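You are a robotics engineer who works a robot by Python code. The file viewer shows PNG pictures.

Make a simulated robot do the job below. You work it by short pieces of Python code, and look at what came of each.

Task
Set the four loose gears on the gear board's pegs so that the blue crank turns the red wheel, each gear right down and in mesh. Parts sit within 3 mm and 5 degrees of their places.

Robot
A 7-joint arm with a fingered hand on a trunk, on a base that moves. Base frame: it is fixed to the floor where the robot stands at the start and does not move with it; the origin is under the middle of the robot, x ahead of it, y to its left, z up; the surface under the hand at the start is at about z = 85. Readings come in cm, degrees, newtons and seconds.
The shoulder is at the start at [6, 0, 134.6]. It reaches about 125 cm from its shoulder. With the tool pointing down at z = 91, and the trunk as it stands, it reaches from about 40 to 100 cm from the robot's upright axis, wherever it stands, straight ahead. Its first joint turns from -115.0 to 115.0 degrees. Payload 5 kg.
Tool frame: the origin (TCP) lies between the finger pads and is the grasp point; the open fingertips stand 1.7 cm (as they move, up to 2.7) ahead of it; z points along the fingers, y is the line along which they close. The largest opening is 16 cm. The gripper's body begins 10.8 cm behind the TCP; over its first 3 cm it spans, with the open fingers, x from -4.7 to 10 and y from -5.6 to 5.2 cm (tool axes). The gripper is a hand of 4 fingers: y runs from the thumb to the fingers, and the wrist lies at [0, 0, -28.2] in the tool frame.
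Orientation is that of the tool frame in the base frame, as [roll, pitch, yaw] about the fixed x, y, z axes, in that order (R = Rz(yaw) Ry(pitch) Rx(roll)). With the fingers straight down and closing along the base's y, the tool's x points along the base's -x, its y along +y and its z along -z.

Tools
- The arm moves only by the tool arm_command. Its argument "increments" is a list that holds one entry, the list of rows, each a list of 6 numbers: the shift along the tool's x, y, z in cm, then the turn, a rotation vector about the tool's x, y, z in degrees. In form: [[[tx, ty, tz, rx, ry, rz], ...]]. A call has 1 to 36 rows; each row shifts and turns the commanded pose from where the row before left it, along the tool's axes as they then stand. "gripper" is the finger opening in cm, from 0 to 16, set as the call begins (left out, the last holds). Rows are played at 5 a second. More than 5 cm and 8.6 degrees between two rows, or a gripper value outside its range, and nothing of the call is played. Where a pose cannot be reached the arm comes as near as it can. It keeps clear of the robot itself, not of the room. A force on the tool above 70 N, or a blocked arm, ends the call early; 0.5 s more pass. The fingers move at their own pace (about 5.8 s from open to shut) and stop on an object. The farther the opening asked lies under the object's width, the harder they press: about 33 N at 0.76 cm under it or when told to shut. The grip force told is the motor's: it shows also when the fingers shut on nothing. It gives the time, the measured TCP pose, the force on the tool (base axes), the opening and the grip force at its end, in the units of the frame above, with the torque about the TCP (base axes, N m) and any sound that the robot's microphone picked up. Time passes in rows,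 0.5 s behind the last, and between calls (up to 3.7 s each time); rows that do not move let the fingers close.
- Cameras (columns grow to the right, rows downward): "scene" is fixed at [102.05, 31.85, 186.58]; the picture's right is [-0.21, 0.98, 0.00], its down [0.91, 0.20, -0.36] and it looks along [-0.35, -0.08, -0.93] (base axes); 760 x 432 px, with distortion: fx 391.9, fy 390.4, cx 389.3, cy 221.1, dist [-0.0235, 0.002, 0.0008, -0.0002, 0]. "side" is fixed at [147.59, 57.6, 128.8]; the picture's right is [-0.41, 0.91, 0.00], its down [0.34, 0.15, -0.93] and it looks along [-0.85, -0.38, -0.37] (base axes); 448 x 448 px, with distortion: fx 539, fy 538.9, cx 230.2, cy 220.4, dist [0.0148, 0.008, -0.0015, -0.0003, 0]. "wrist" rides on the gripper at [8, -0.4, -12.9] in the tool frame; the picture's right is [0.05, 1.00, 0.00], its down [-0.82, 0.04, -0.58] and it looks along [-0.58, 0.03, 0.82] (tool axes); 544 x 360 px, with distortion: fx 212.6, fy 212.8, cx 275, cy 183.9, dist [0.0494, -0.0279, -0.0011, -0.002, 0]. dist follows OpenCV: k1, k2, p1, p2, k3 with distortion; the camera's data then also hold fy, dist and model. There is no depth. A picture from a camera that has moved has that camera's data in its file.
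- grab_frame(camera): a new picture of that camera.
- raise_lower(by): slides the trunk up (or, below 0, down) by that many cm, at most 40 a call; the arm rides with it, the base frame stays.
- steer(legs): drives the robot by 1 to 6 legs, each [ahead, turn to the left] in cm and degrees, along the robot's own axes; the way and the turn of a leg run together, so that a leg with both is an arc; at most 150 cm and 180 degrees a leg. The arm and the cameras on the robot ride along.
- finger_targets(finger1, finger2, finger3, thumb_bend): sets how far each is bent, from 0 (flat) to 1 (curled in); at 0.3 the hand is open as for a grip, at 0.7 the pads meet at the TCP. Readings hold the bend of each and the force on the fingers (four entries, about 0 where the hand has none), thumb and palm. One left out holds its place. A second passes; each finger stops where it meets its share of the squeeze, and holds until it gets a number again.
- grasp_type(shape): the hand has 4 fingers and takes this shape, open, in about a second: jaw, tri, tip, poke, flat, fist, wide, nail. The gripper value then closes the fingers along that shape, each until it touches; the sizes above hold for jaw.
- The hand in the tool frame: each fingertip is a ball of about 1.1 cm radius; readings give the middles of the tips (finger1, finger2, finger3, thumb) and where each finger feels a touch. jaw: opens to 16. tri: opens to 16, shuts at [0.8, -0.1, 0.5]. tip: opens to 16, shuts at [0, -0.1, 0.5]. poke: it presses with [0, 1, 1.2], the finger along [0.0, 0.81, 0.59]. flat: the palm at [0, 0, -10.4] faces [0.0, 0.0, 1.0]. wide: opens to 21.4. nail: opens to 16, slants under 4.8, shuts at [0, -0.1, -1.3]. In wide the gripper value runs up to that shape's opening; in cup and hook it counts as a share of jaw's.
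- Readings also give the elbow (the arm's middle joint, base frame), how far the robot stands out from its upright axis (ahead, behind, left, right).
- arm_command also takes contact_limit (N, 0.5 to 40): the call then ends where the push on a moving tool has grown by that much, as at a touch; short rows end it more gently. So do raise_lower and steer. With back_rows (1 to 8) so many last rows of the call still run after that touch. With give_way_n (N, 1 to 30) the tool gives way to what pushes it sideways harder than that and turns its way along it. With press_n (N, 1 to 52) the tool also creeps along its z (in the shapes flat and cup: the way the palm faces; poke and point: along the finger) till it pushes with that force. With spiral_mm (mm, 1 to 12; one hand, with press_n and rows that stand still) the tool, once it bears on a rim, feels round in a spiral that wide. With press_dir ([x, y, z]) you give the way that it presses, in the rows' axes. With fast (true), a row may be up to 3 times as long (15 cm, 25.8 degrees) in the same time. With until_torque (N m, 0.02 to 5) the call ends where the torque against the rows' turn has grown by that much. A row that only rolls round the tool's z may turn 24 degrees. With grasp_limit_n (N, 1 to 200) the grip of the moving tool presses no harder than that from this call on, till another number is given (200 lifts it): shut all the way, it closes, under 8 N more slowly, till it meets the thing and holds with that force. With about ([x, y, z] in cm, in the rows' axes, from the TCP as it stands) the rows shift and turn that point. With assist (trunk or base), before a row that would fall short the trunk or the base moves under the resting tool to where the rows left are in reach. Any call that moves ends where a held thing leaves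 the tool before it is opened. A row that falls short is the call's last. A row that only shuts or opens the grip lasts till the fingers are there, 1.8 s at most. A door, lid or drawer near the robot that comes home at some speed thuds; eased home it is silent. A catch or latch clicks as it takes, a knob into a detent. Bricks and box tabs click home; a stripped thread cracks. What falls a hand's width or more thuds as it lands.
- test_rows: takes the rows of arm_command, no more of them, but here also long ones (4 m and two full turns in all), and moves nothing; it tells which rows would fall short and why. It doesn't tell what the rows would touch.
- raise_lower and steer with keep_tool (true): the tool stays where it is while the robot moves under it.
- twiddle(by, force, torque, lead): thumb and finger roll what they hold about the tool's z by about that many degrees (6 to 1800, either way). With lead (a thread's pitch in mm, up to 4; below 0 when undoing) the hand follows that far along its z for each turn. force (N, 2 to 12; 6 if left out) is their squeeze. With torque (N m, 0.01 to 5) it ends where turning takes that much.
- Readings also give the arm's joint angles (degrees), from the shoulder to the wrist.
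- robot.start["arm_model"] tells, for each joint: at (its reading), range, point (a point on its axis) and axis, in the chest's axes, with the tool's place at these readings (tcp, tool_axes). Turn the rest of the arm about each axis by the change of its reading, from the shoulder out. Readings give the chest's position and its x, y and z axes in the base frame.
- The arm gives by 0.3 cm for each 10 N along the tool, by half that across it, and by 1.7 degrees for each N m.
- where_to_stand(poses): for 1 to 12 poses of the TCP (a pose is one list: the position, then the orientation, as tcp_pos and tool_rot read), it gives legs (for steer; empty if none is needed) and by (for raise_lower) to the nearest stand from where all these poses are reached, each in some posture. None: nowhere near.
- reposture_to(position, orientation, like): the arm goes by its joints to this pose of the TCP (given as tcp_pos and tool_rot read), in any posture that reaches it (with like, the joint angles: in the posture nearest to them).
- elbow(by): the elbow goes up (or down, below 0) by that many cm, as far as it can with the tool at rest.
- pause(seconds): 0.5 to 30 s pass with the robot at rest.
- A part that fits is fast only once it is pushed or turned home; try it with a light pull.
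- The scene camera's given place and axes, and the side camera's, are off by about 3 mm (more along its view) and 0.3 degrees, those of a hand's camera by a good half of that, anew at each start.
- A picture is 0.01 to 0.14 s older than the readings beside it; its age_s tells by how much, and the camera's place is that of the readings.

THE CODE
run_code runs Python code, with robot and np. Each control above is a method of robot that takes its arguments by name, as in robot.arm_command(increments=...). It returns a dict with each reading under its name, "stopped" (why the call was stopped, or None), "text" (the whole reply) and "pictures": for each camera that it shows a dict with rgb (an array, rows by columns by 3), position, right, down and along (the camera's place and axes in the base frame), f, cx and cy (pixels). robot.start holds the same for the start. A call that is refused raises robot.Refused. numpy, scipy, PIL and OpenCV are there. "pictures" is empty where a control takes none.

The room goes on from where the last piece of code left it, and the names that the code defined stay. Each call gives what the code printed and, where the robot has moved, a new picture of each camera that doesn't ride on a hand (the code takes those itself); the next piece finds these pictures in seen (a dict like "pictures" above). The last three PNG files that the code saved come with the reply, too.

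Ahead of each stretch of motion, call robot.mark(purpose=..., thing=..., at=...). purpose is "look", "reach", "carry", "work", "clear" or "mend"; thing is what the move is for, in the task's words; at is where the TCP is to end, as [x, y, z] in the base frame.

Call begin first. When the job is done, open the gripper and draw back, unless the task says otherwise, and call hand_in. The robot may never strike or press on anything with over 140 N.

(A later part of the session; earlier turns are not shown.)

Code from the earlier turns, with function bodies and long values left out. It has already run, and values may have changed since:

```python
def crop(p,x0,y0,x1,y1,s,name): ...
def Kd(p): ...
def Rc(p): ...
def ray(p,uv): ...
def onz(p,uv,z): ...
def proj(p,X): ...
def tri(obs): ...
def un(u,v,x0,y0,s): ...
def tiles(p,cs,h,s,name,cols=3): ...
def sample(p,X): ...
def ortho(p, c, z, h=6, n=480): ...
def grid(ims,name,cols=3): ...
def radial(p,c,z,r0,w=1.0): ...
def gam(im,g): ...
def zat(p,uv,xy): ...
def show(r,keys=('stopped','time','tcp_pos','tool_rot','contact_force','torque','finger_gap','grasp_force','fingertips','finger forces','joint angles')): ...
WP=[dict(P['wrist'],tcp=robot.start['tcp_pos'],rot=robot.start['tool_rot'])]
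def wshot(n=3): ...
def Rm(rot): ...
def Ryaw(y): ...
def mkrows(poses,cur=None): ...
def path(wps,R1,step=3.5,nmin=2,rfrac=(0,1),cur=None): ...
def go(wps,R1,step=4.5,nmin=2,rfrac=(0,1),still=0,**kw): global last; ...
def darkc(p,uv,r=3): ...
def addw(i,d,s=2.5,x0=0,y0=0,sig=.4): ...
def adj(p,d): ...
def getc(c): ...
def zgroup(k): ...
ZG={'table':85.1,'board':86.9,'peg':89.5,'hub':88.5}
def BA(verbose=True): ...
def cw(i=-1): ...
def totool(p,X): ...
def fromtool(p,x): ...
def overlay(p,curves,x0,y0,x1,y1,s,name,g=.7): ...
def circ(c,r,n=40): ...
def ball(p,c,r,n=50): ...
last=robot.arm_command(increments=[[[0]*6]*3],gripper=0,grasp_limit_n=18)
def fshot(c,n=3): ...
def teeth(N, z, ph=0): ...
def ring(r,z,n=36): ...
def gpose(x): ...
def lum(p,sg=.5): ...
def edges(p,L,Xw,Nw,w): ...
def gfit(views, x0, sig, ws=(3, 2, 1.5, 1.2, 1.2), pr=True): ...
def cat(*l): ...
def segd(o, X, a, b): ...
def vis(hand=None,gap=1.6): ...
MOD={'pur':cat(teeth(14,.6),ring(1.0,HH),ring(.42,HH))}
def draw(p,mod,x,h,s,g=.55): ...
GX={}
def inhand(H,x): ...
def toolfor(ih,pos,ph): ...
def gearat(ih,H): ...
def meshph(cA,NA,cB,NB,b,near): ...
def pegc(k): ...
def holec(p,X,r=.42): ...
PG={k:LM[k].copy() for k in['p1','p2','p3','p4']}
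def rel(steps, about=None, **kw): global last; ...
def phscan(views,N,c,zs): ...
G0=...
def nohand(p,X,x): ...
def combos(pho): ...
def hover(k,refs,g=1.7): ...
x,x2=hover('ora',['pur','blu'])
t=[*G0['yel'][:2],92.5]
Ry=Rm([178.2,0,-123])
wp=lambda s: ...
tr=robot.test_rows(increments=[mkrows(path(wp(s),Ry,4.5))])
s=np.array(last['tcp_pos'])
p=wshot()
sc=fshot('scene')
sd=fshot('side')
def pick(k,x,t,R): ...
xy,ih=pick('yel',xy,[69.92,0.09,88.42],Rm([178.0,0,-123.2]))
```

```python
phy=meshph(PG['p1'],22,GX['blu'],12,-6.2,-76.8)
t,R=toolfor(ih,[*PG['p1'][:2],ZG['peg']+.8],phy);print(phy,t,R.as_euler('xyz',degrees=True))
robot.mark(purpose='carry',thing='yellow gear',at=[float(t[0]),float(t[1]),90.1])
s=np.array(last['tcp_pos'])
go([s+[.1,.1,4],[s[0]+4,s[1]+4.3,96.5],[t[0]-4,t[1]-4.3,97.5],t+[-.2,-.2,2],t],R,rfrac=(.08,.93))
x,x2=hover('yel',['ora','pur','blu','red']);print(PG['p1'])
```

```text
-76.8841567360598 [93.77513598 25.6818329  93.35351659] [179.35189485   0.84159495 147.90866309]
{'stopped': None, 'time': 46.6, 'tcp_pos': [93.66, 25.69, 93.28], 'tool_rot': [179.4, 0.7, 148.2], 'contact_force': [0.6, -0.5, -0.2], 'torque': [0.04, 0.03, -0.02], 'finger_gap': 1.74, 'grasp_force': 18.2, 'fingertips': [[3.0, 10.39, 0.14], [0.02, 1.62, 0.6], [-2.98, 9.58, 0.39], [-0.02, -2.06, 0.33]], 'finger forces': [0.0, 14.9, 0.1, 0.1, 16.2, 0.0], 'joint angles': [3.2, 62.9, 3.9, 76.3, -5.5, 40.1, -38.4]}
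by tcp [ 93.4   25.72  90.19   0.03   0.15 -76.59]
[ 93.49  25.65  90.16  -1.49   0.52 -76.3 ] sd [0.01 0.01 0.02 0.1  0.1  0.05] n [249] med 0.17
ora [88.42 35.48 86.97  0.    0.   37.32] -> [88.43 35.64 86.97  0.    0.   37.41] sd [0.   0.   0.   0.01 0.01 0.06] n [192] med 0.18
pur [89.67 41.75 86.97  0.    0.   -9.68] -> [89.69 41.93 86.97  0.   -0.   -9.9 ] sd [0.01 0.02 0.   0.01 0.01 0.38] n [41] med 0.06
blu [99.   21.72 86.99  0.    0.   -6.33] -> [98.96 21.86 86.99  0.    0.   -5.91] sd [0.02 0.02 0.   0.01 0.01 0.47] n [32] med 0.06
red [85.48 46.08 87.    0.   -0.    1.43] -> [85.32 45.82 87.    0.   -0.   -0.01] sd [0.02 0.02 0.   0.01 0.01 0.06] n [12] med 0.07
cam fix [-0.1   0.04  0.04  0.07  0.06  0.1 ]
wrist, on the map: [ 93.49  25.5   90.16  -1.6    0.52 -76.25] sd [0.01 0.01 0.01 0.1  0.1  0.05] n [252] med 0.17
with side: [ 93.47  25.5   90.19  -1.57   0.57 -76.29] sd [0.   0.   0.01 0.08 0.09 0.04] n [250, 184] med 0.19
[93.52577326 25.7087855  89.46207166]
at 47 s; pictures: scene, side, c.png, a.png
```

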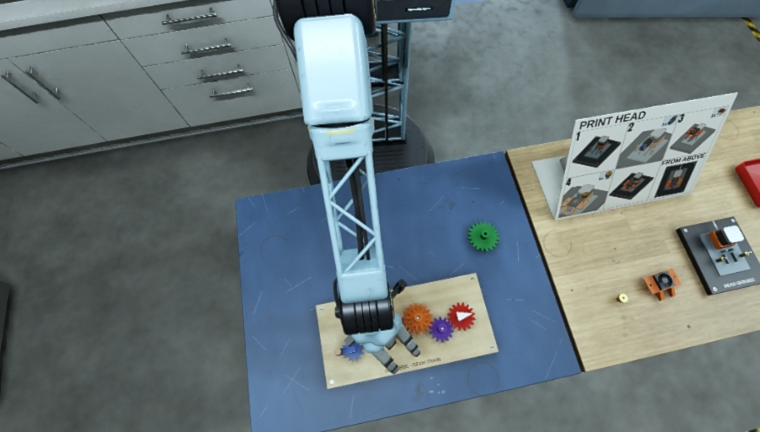

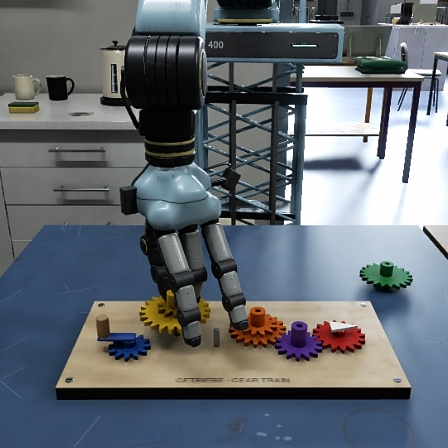

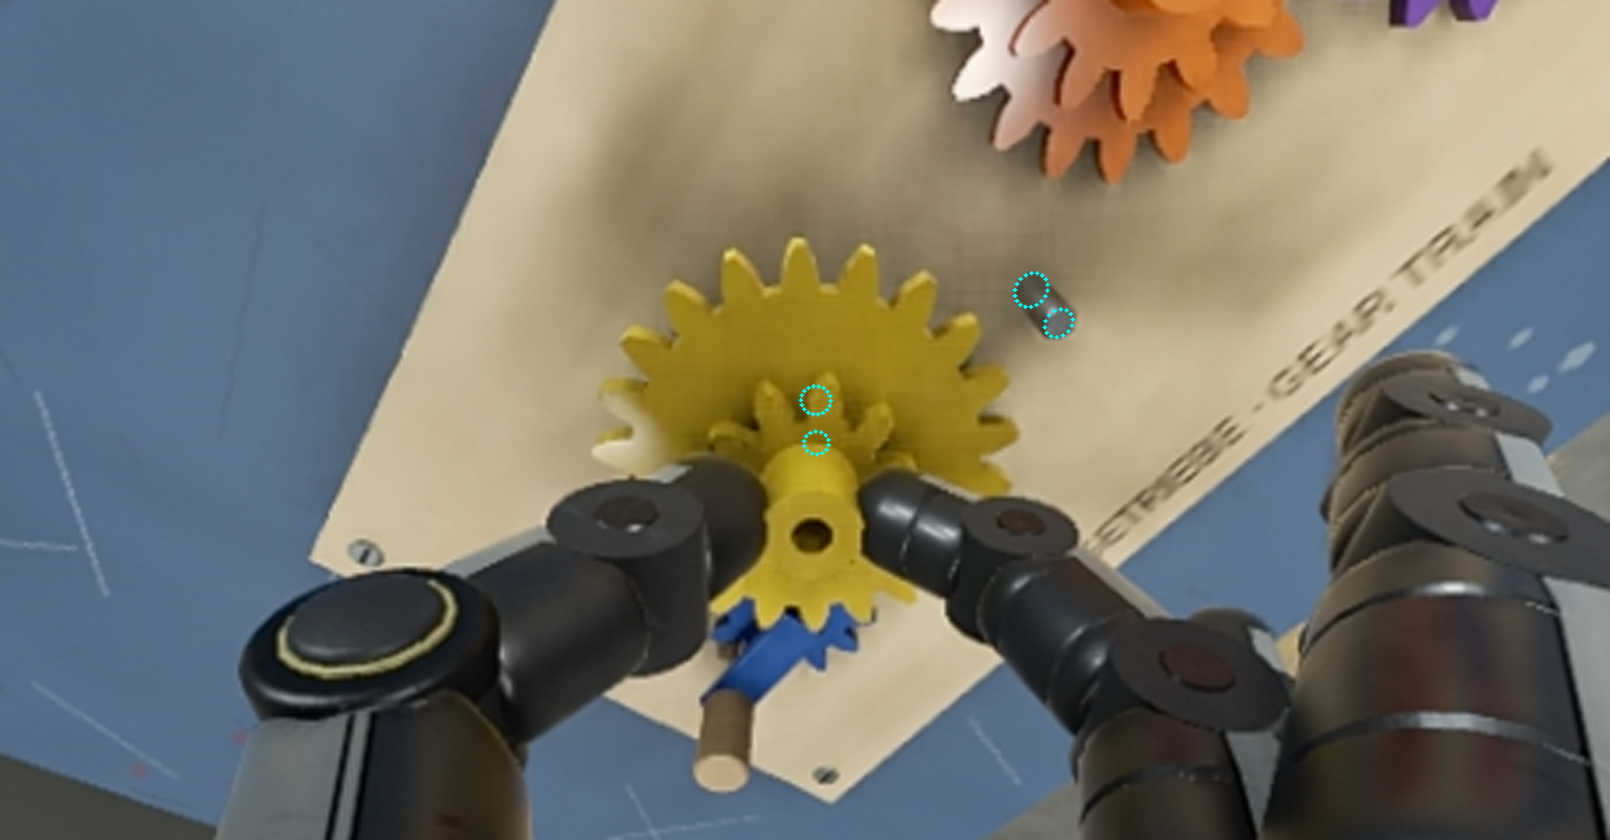

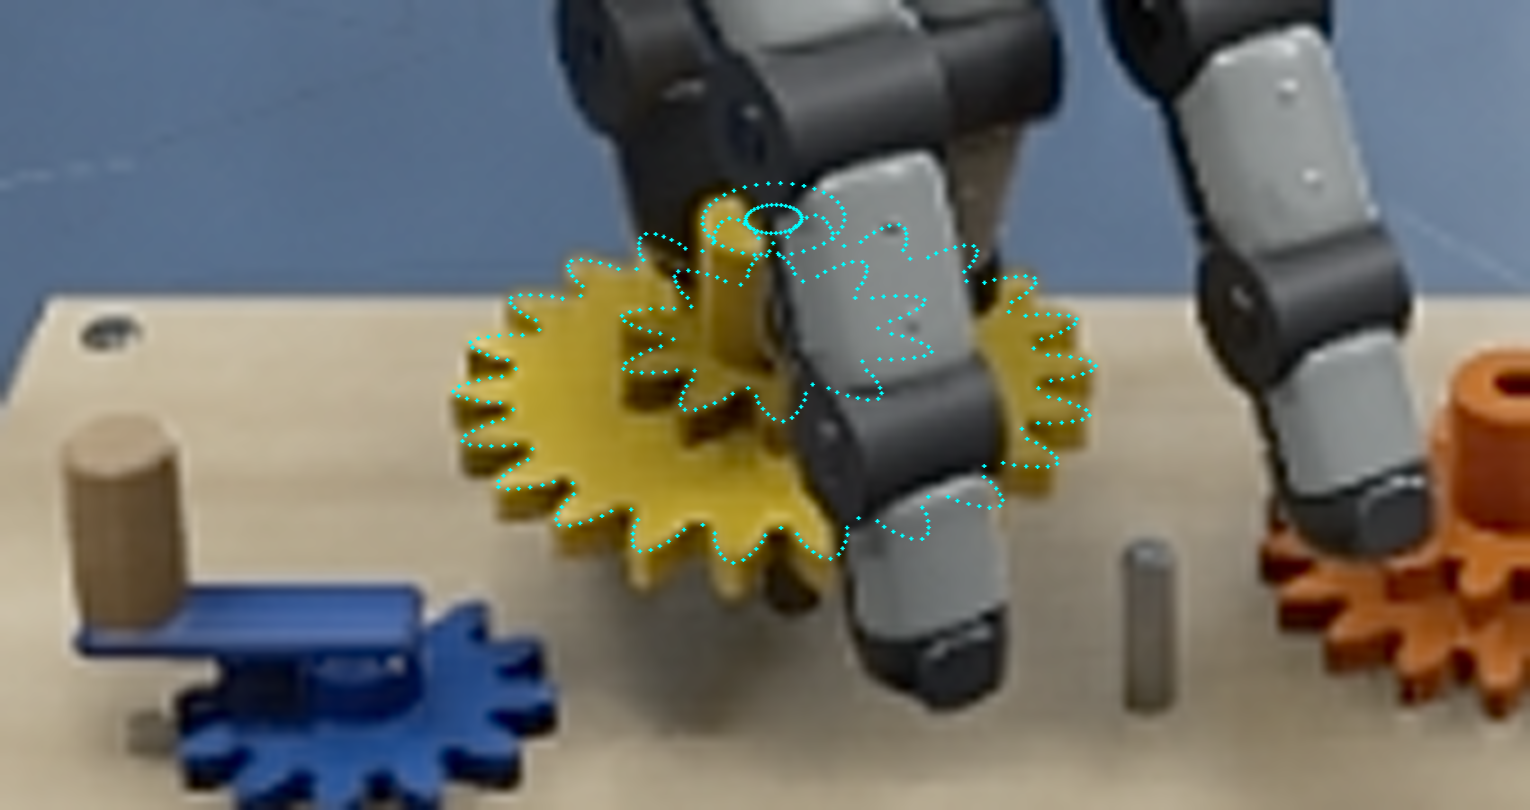

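```python
ih=inhand(WP[-1],x2)
d=np.r_[PG['p1'][:2]-x2[:2],-.35,-x2[3],-x2[4],phy-x2[5]];print(d)
rel([d/2]*2,about=ih[0],contact_limit=6)
x,x2=hover('yel',['ora','pur','blu']);print(PG['p1'])
```

```text
[ 0.05346503  0.2050314  -0.35        1.56880058 -0.5656276  -0.59517254]
{'stopped': None, 'time': 47.4, 'tcp_pos': [93.79, 25.71, 92.93], 'tool_rot': [178.1, 0.3, 147.4], 'contact_force': [0.0, 0.8, 0.0], 'torque': [0.0, 0.01, -0.02], 'finger_gap': 1.74, 'grasp_force': 18.4, 'fingertips': [[3.0, 10.39, 0.14], [0.02, 1.62, 0.6], [-3.01, 9.47, 0.59], [-0.02, -2.06, 0.33]], 'finger forces': [0.1, 15.0, 0.0, 0.0, 16.1, 0.1], 'joint angles': [4.0, 62.9, 4.6, 77.0, -4.9, 38.5, -38.6]}
by tcp [ 93.62  25.6   89.84  -0.25   0.22 -77.08]
[ 93.49  25.82  89.79  -0.11   0.25 -77.03] sd [0.01 0.01 0.01 0.09 0.09 0.05] n [267] med 0.18
ora [88.42 35.48 86.97  0.    0.   37.32] -> [88.37 35.67 86.97  0.    0.   37.38] sd [0.   0.   0.   0.01 0.01 0.05] n [193] med 0.18
pur [89.67 41.75 86.97  0.    0.   -9.68] -> [89.61 41.93 86.97 -0.    0.   -9.81] sd [0.01 0.02 0.   0.01 0.01 0.34] n [38] med 0.08
blu [99.   21.72 86.99  0.    0.   -6.33] -> [98.88 21.96 86.99  0.    0.   -5.89] sd [0.01 0.02 0.   0.01 0.01 0.33] n [41] med 0.1
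cam fix [-0.14  0.11  0.01  0.14  0.02  0.02]
wrist, on the map: [ 93.53  25.62  89.87  -0.2    0.16 -77.03] sd [0.01 0.01 0.01 0.09 0.09 0.05] n [263] med 0.17
with side: [ 93.52  25.62  89.88  -0.06   0.15 -77.03] sd [0.   0.   0.   0.07 0.08 0.04] n [263, 172] med 0.18
[93.52577326 25.7087855  89.46207166]
at 47 s; pictures: scene, side, c.png, a.png
```

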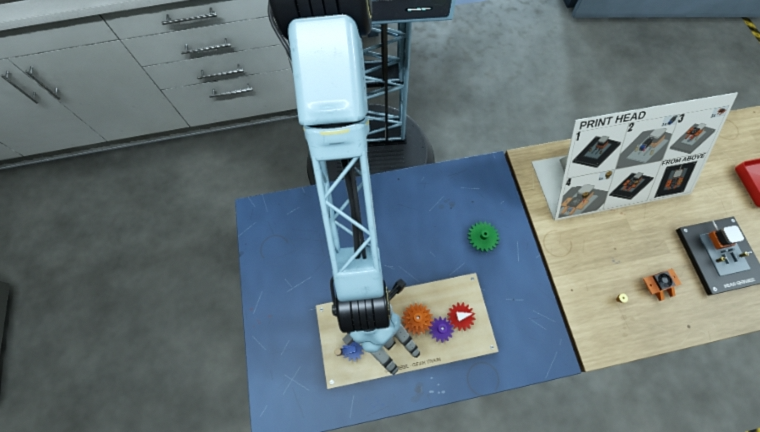

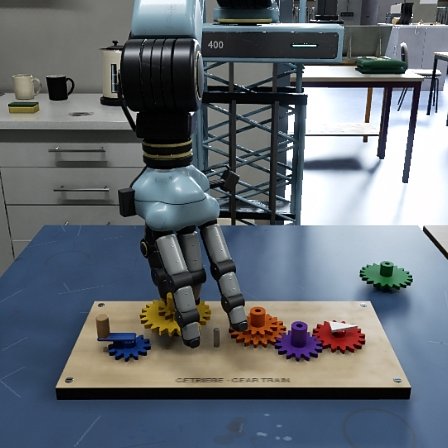

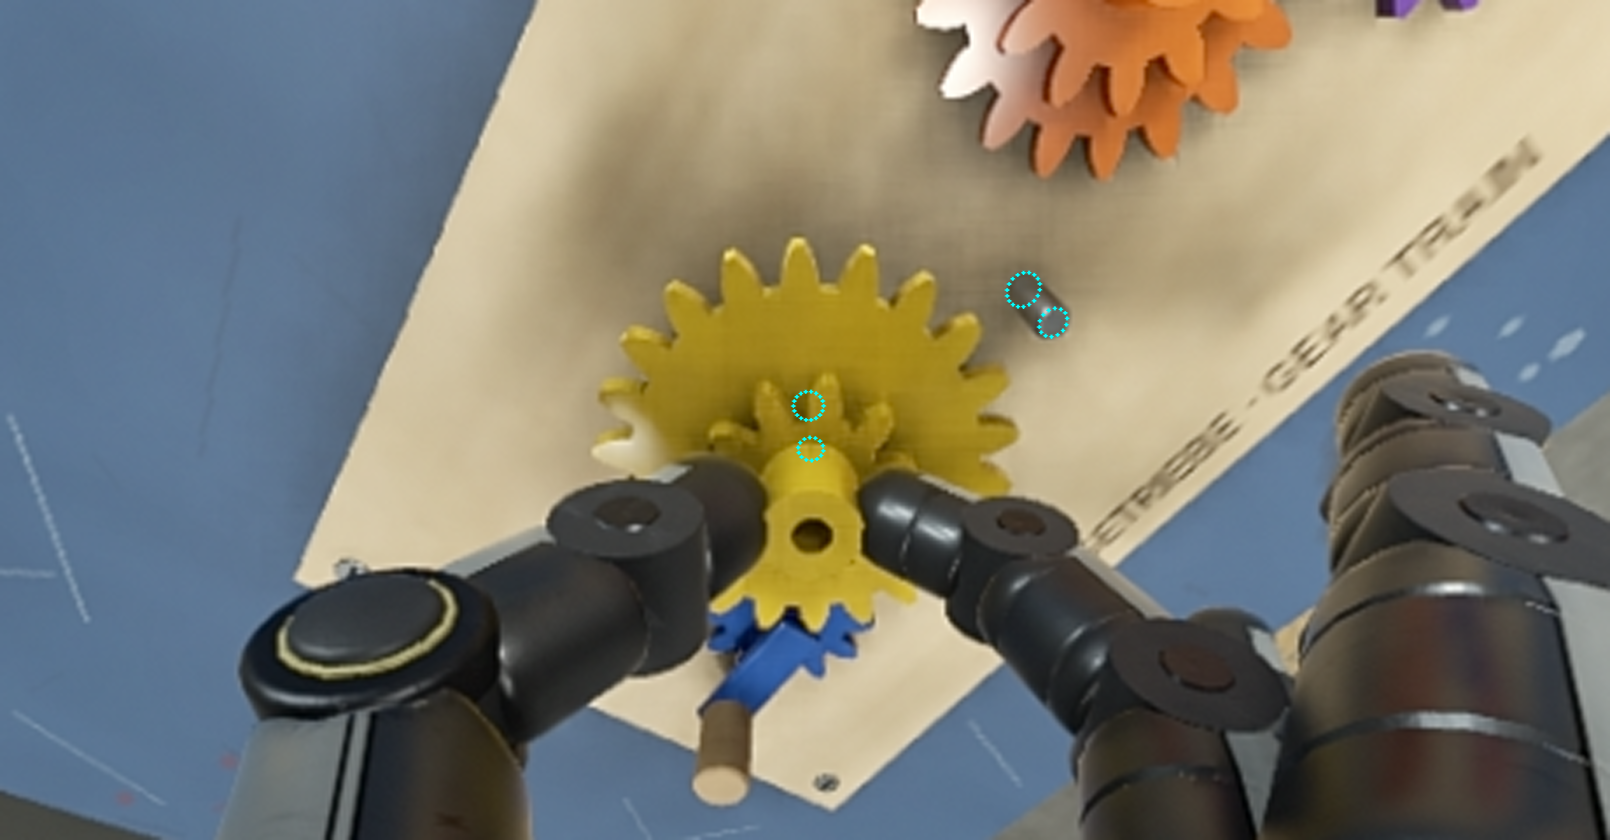

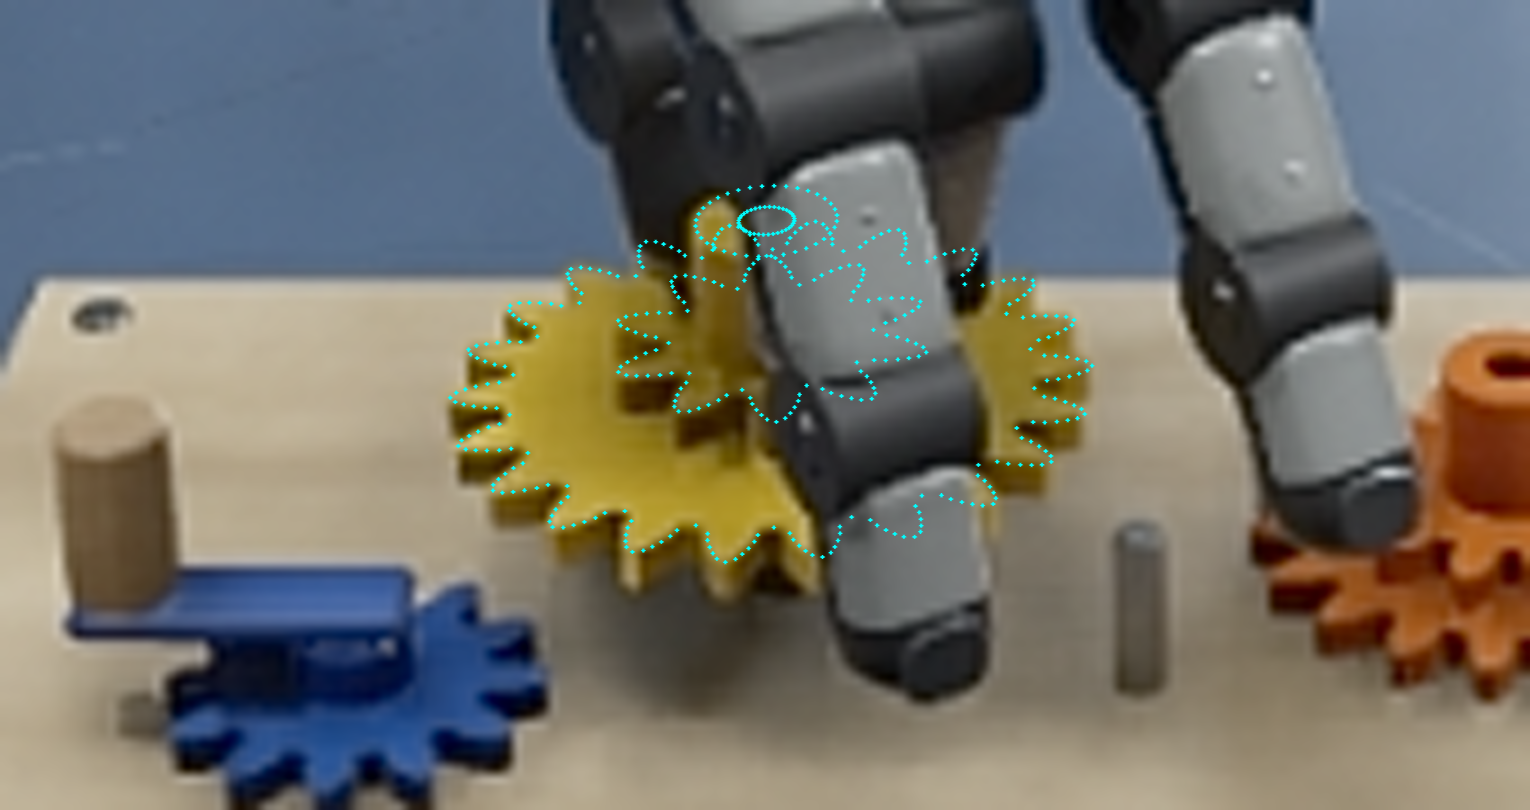

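```python
ih=inhand(WP[-1],x2)
rel([[0,.08,-.2]]+[[0,0,-.2]]*4+[[0,0,-.3]]*4+[[0,0,-.165]]*5,contact_limit=6)
x,x2=hover('yel',['ora','pur','blu'])
```

```text
{'stopped': None, 'time': 50.5, 'tcp_pos': [93.73, 25.86, 90.09], 'tool_rot': [178.1, 0.3, 147.4], 'contact_force': [-1.0, -0.8, 2.5], 'torque': [-0.05, 0.02, 0.01], 'finger_gap': 1.74, 'grasp_force': 18.1, 'fingertips': [[3.0, 10.39, 0.14], [0.02, 1.62, 0.6], [-3.01, 9.47, 0.59], [-0.02, -2.06, 0.33]], 'finger forces': [0.0, 14.7, 0.1, 0.0, 19.9, 0.1], 'joint angles': [3.9, 65.5, 4.5, 75.7, -5.0, 37.2, -38.5]}
by tcp [ 93.46  25.77  87.04  -0.06   0.15 -77.03]
[ 93.4   25.92  87.07   0.21   0.21 -76.87] sd [0.01 0.01 0.01 0.1  0.1  0.05] n [258] med 0.17
ora [88.42 35.48 86.97  0.    0.   37.32] -> [88.31 35.69 86.97  0.   -0.   37.4 ] sd [0.   0.   0.   0.01 0.01 0.05] n [173] med 0.19
pur [89.67 41.75 86.97  0.    0.   -9.68] -> [89.59 42.02 86.97  0.   -0.   -9.99] sd [0.01 0.01 0.   0.01 0.01 0.27] n [39] med 0.08
blu [99.   21.72 86.99  0.    0.   -6.33] -> [98.92 21.87 86.99  0.    0.   -5.84] sd [0.01 0.01 0.   0.01 0.01 0.15] n [83] med 0.08
cam fix [-0.07  0.06  0.17  0.18  0.08  0.05]
wrist, on the map: [ 93.53  25.74  87.     0.03   0.13 -76.87] sd [0.01 0.01 0.01 0.1  0.1  0.05] n [255] med 0.18
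with side: [ 93.52  25.75  87.     0.18   0.14 -76.85] sd [0.   0.   0.01 0.07 0.08 0.04] n [254, 169] med 0.18
at 51 s; pictures: scene, side, c.png, a.png
```

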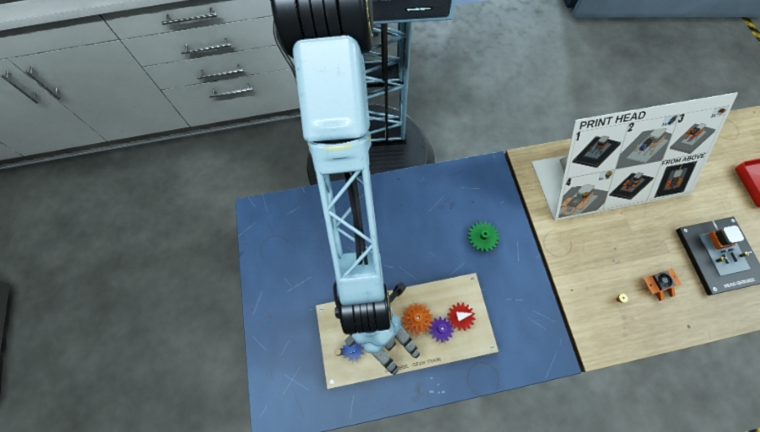

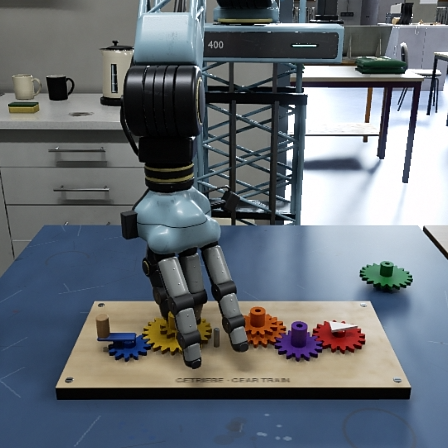

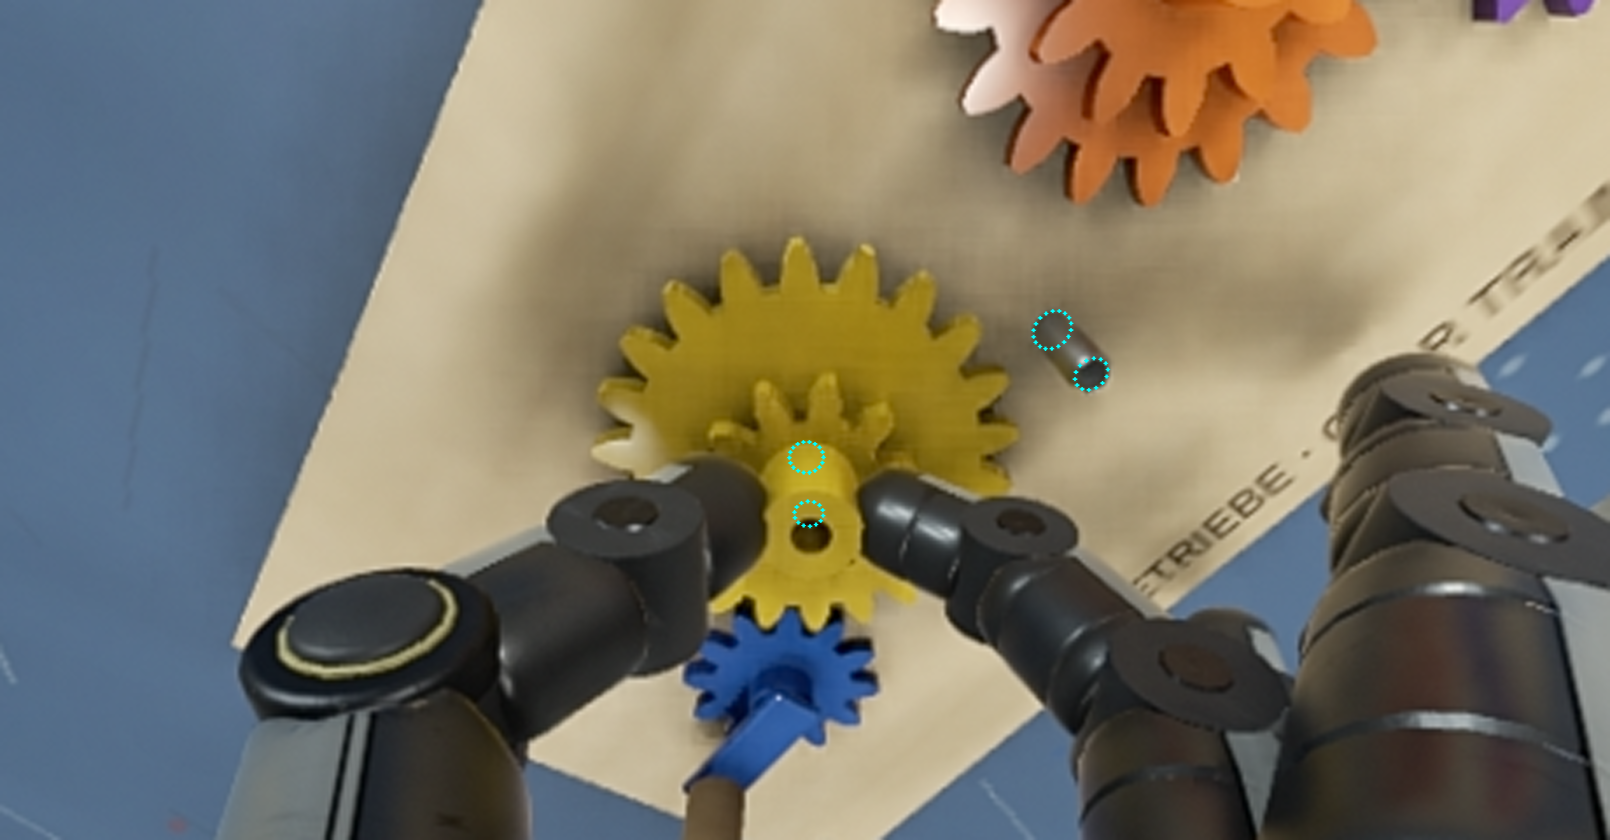

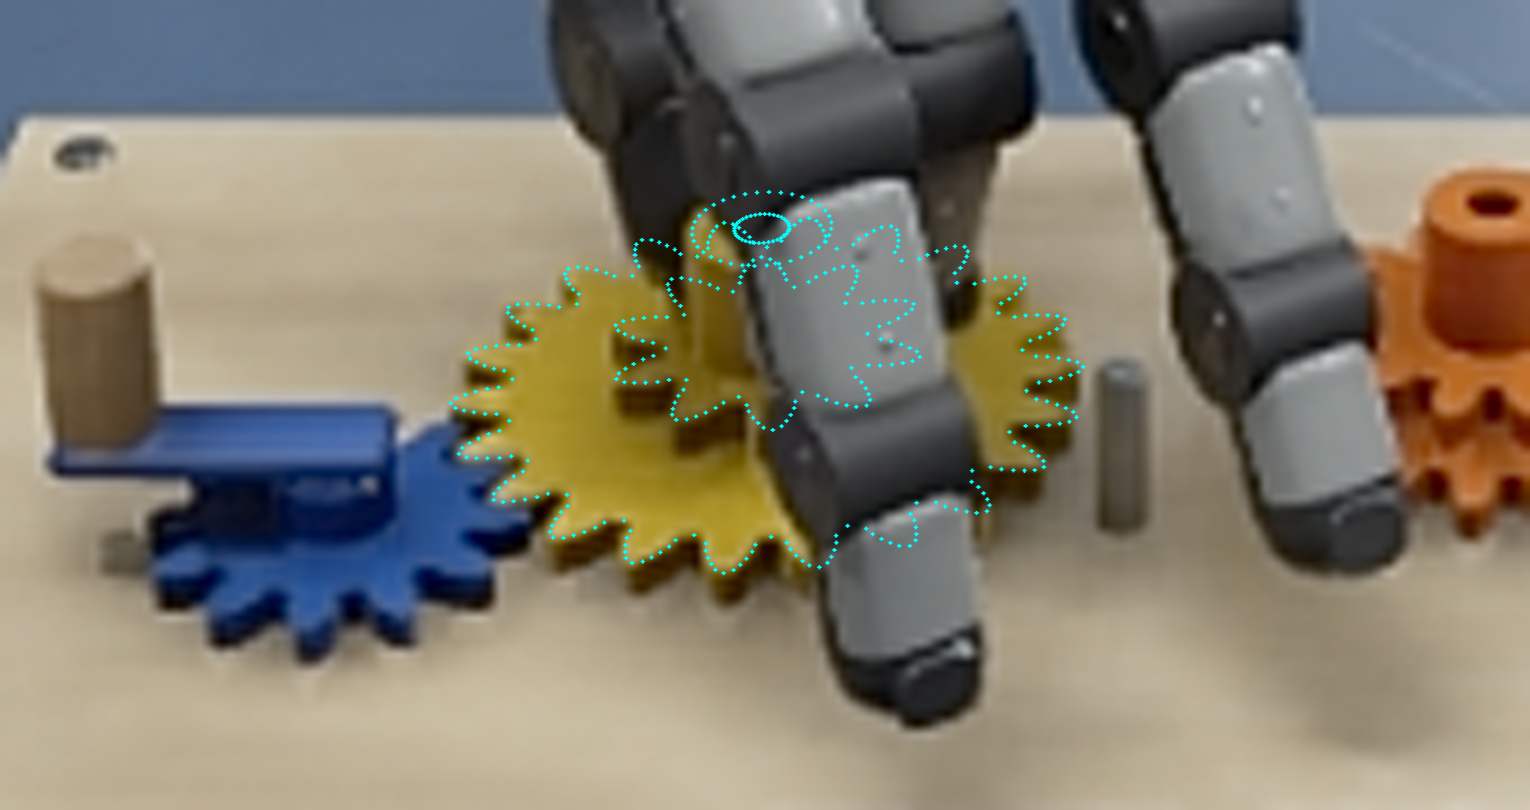

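```python
GX['yel']=np.r_[93.52,25.73,87.0,0,0,x2[5]];GX['ora'][2]=GX['pur'][2]=86.99
s=np.array(last['tcp_pos']);t=[*G0['grn'][:2],92.0]
robot.mark(purpose='clear',thing='yellow gear',at=[float(s[0]),float(s[1]),94.0])
rel([[0,0,0]],gripper=3.4)
s=np.array(last['tcp_pos'])
robot.mark(purpose='reach',thing='green gear',at=[float(t[0]),float(t[1]),88.4])
go([s+[0,0,3.8],s+[-3.5,2.6,7.3],[t[0]+5,t[1]-3.7,97],t],Rm([178,0,149]),gripper=4.0)
p=wshot();crop(gam(p['rgb'],.8),0,0,544,360,2.5,'c.png')
xg=gfit([(cw(),*MOD['grn'],vis(gap=4))],G0['grn'],[.3,.3,.001,.01,.01,5])
xg2=gfit([(cw(),*MOD['grn'],vis(gap=4))],xg,[.3,.3,.3,2,2,5])
grid([draw(cw(),MOD['grn'],xg,60,8,.8)],'a.png',1)
sc=fshot('scene');sd=fshot('side')
for k in('yel','ora','pur'): print(k,end=' ');y=gfit([(sc,*MOD[k],nohand),(sd,*MOD[k],nohand)],GX[k],[.3,.3,.3,1,1,5]);GX[k][5]=y[5]
print('camera in tool',[totool(w,w['position']).round(2) for w in WP[-6:]])
```

```text
{'stopped': None, 'time': 52.2, 'tcp_pos': [93.75, 25.86, 90.01], 'tool_rot': [177.9, 0.4, 147.4], 'contact_force': [-0.3, 0.1, -0.1], 'torque': [0.02, 0.02, 0.01], 'finger_gap': 3.4, 'grasp_force': 0.1, 'fingertips': [[2.99, 12.47, -1.4], [-0.02, 2.83, 0.68], [-3.04, 12.07, -1.18], [-0.01, -2.91, 0.42]], 'finger forces': [0.0, 0.0, 0.1, 0.1, 0.0, 0.0], 'joint angles': [3.9, 65.5, 4.5, 75.7, -5.0, 37.1, -38.5]}
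{'stopped': None, 'time': 55.9, 'tcp_pos': [62.84, 48.94, 91.92], 'tool_rot': [178.0, -0.2, 148.8], 'contact_force': [-0.2, -0.3, 0.2], 'torque': [0.02, -0.01, 0.02], 'finger_gap': 3.94, 'grasp_force': 0.0, 'fingertips': [[3.08, 12.22, -1.27], [-0.03, 3.06, 0.67], [-3.01, 12.49, -1.47], [-0.09, -3.3, 0.32]], 'finger forces': [0.0, 0.1, 0.1, 0.1, 0.0, 0.0], 'joint angles': [-25.7, 52.9, 2.0, 104.9, -2.5, 20.2, -12.6]}
[62.76 49.02 85.15  0.    0.    1.76] sd [0.   0.   0.   0.01 0.01 0.05] n [205] med 0.08
[62.73 49.03 85.21 -0.01  0.28  1.7 ] sd [0.01 0.01 0.02 0.15 0.16 0.06] n [206] med 0.08
yel [ 93.49  25.7   86.96   0.24   0.   -76.95] sd [0.01 0.01 0.01 0.12 0.12 0.08] n [315, 328] med 0.2
ora [88.42 35.48 87.   -0.05 -0.13 37.39] sd [0.01 0.01 0.01 0.12 0.12 0.09] n [354, 370] med 0.2
pur [89.66 41.72 87.   -0.3  -0.04 -9.61] sd [0.01 0.01 0.01 0.16 0.16 0.14] n [229, 208] med 0.18
camera in tool [array([  8.06,  -0.33, -12.98]), array([  8.12,  -0.41, -12.79]), array([  8.06,  -0.39, -12.82]), array([  8.21,  -0.38, -12.8 ]), array([  8.19,  -0.47, -12.9 ]), array([  8.14,  -0.42, -12.92])]
at 56 s; pictures: scene, side, c.png, a.png
```

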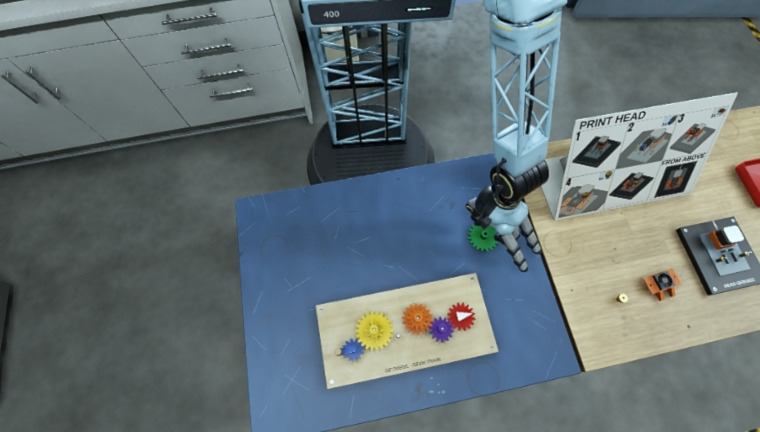

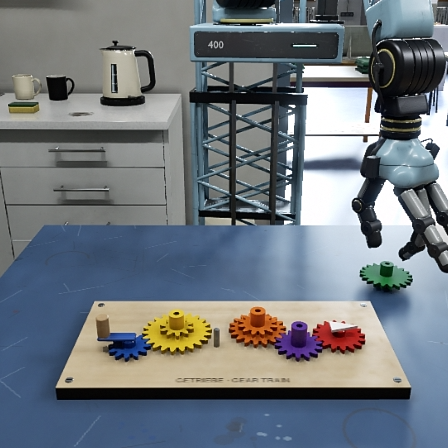

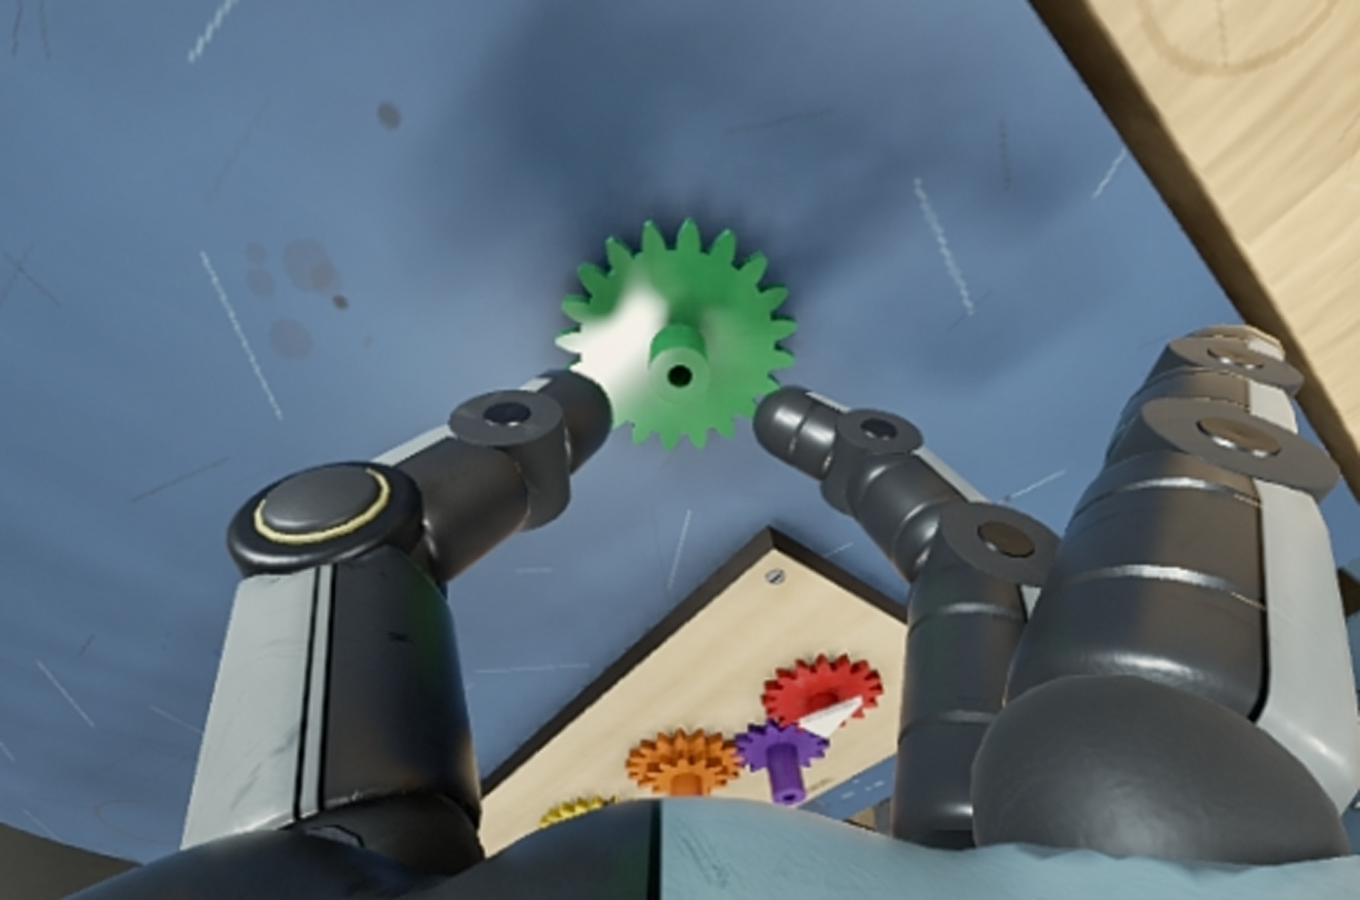

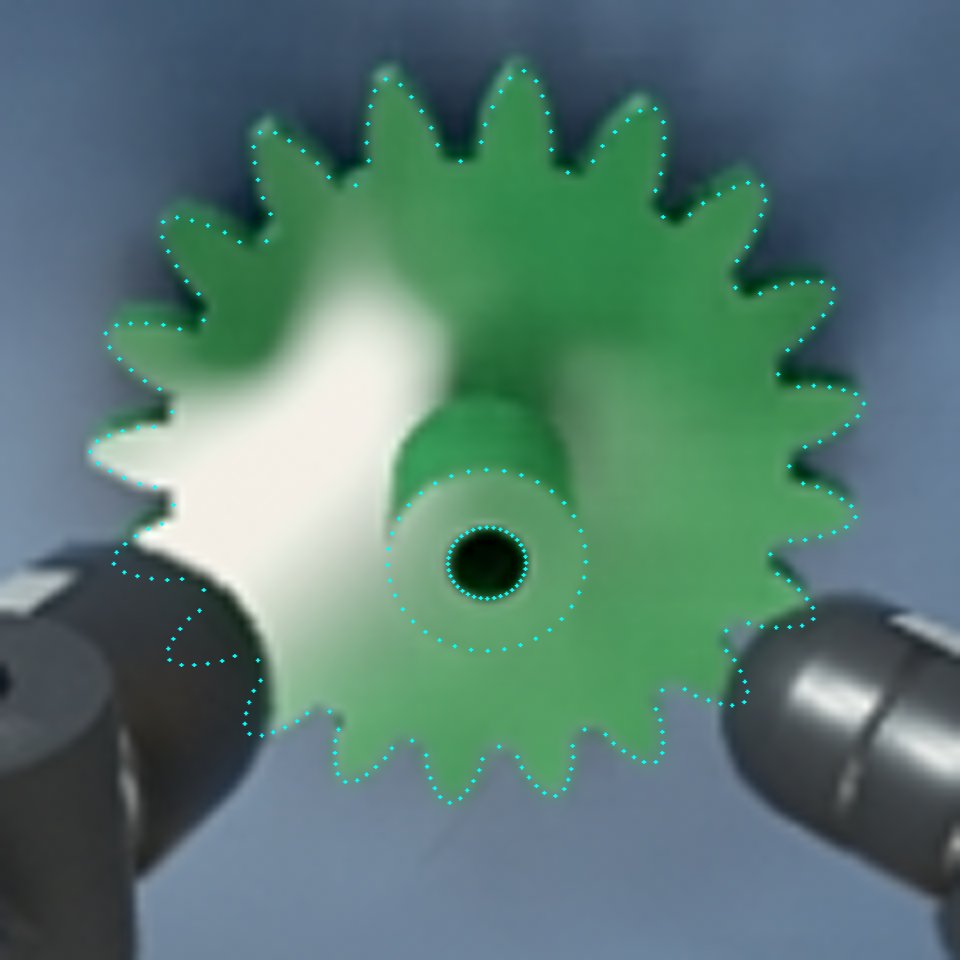

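```python
xg,ih=pick('grn',xg,[62.79,49.03,88.38],Rm([178.0,0,148.8]));print(ih[0])
print(meshph(PG['p2'],20,PG['p3'],12,GX['ora'][5],xg[5]),meshph(PG['p2'],20,PG['p1'],10,GX['yel'][5],xg[5]))
```

```text
{'stopped': None, 'time': 57.4, 'tcp_pos': [62.78, 48.96, 88.41], 'tool_rot': [177.8, -0.2, 148.9], 'contact_force': [0.5, 0.4, -0.5], 'torque': [0.03, 0.02, -0.01], 'finger_gap': 3.29, 'grasp_force': 0.0, 'fingertips': [[2.9, 12.07, -1.01], [0.01, 2.65, 0.62], [-3.01, 12.49, -1.47], [0.02, -2.98, 0.42]], 'finger forces': [0.1, 0.0, 0.1, 0.0, 0.1, 0.1], 'joint angles': [-25.8, 56.6, 1.8, 103.4, -2.6, 18.0, -12.5]}
[62.69 49.04 85.1   0.24  0.46  1.87] sd [0.01 0.01 0.02 0.13 0.13 0.07] n [193] med 0.08
in tool [ 0.11276566 -0.00101528  0.60729231]
{'stopped': None, 'time': 59.3, 'tcp_pos': [62.77, 48.93, 88.39], 'tool_rot': [177.8, -0.2, 148.9], 'contact_force': [-0.2, -0.2, -0.1], 'torque': [0.01, -0.02, 0.01], 'finger_gap': 1.46, 'grasp_force': 18.4, 'fingertips': [[3.0, 10.57, -0.1], [-0.01, 1.7, 0.67], [-2.93, 10.28, 0.23], [-0.1, -1.89, 0.4]], 'finger forces': [0.0, 16.8, 0.0, 0.0, 17.1, 0.0], 'joint angles': [-25.8, 56.6, 1.8, 103.4, -2.6, 17.9, -12.5]}
[62.68 49.09 85.19  0.5   0.7   2.84] sd [0.01 0.01 0.02 0.13 0.14 0.05] n [194] med 0.08
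[ 0.15183517 -0.03134407  3.20567778]
1.198773039086035 1.2163214270856457
at 59 s; pictures: scene, side, a.png
```

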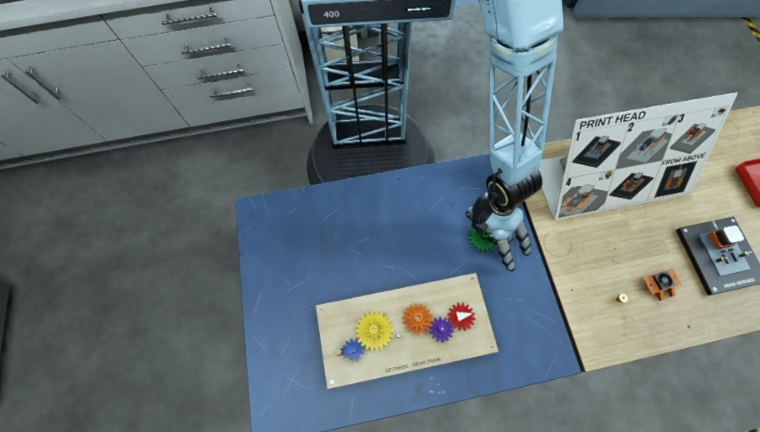

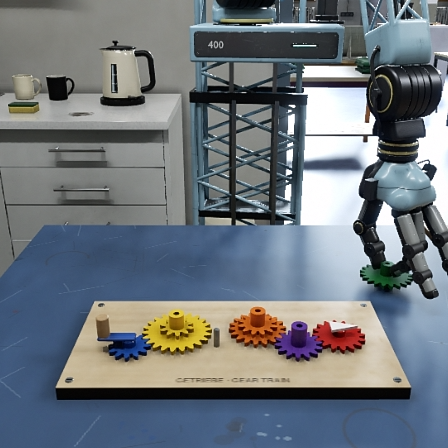

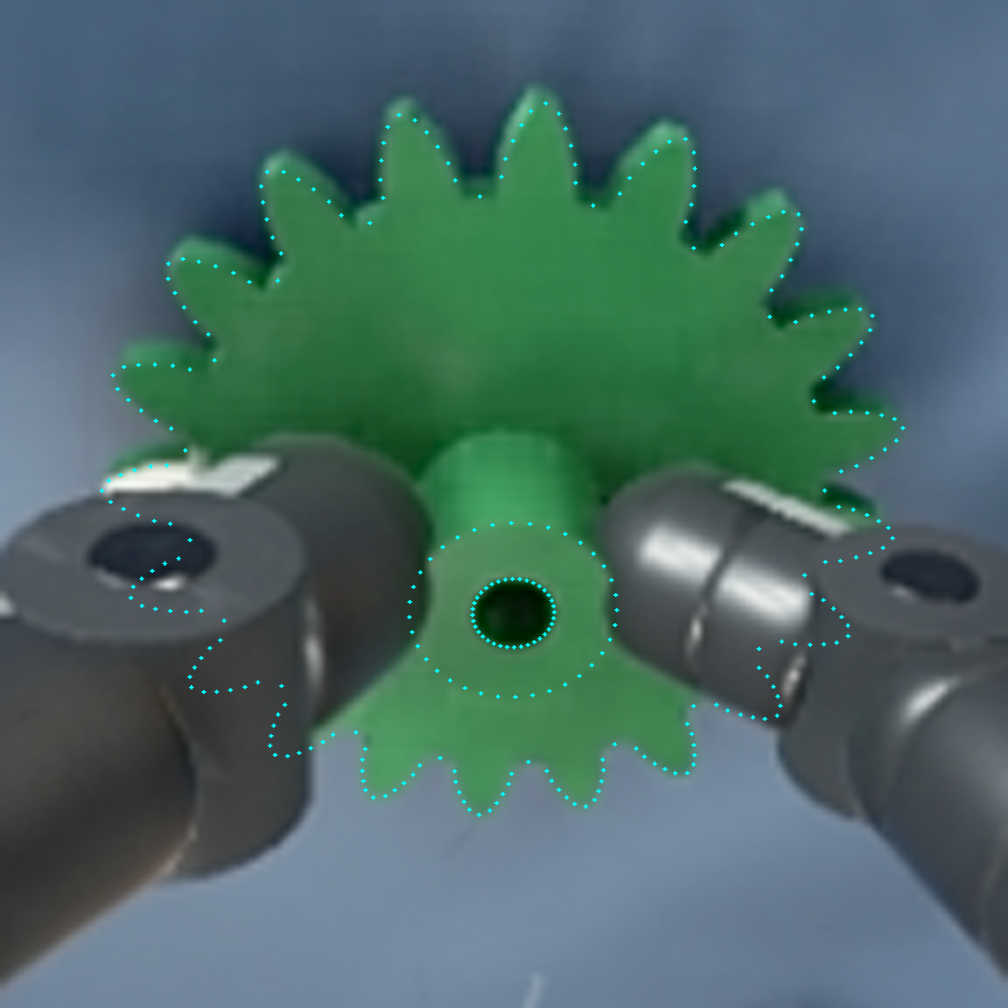

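```python
phg=1.2
t,R=toolfor(ih,[*PG['p2'][:2],ZG['peg']+.8],phg);print(t,R.as_euler('xyz',degrees=True))
robot.mark(purpose='carry',thing='green gear',at=[float(t[0]),float(t[1]),90.2])
s=np.array(last['tcp_pos'])
go([s+[.1,0,4],[s[0]+5,s[1]-2.8,97],[t[0]-4.5,t[1]+2.5,98],t+[-.2,.1,2.2],t],R,rfrac=(.08,.93))
x,x2=hover('grn',['ora','pur','yel','blu']);print(PG['p2'])
```

```text
[93.66288418 31.58549005 93.46867655] [177.86557974   0.66288508 147.25875292]
{'stopped': None, 'time': 62.8, 'tcp_pos': [93.63, 31.63, 93.84], 'tool_rot': [177.8, 1.0, 147.4], 'contact_force': [-0.4, 0.3, -0.7], 'torque': [0.02, -0.01, 0.0], 'finger_gap': 1.46, 'grasp_force': 18.1, 'fingertips': [[2.92, 9.71, 0.46], [-0.01, 1.7, 0.67], [-2.93, 10.28, 0.23], [-0.1, -1.89, 0.4]], 'finger forces': [0.1, 16.4, 0.0, 0.1, 17.1, 0.1], 'joint angles': [-0.7, 63.5, 3.8, 74.1, -4.6, 40.3, -34.6]}
by tcp [93.6  31.76 90.63 -0.13 -0.32  1.34]
[93.74 31.73 90.57 -0.45 -0.42  1.43] sd [0.01 0.01 0.02 0.12 0.12 0.05] n [203] med 0.08
ora [88.42 35.48 86.99  0.    0.   37.39] -> [88.51 35.69 86.99  0.   -0.   37.21] sd [0.   0.   0.   0.01 0.01 0.04] n [315] med 0.18
pur [89.67 41.75 86.99  0.    0.   -9.61] -> [89.77 41.94 86.99  0.   -0.   -9.85] sd [0.   0.   0.   0.01 0.01 0.07] n [149] med 0.17
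yel [ 93.52  25.73  87.     0.     0.   -76.95] -> [ 93.61  25.95  87.    -0.     0.   -76.66] sd [0.01 0.01 0.   0.01 0.01 0.15] n [98] med 0.17
blu [99.   21.72 86.99  0.    0.   -6.33] -> [99.12 21.87 86.99  0.    0.   -5.12] sd [0.02 0.02 0.   0.01 0.01 0.65] n [36] med 0.07
cam fix [-0.21  0.04  0.   -0.05  0.02  0.07]
wrist, on the map: [93.65 31.52 90.58 -0.5  -0.33  1.46] sd [0.01 0.01 0.02 0.12 0.12 0.05] n [199] med 0.08
with side: [93.65 31.53 90.6  -0.48 -0.46  1.46] sd [0.01 0.   0.01 0.1  0.1  0.04] n [198, 117] med 0.17
[93.61399793 31.72162973 89.46169065]
at 63 s; pictures: scene, side, c.png, a.png
```

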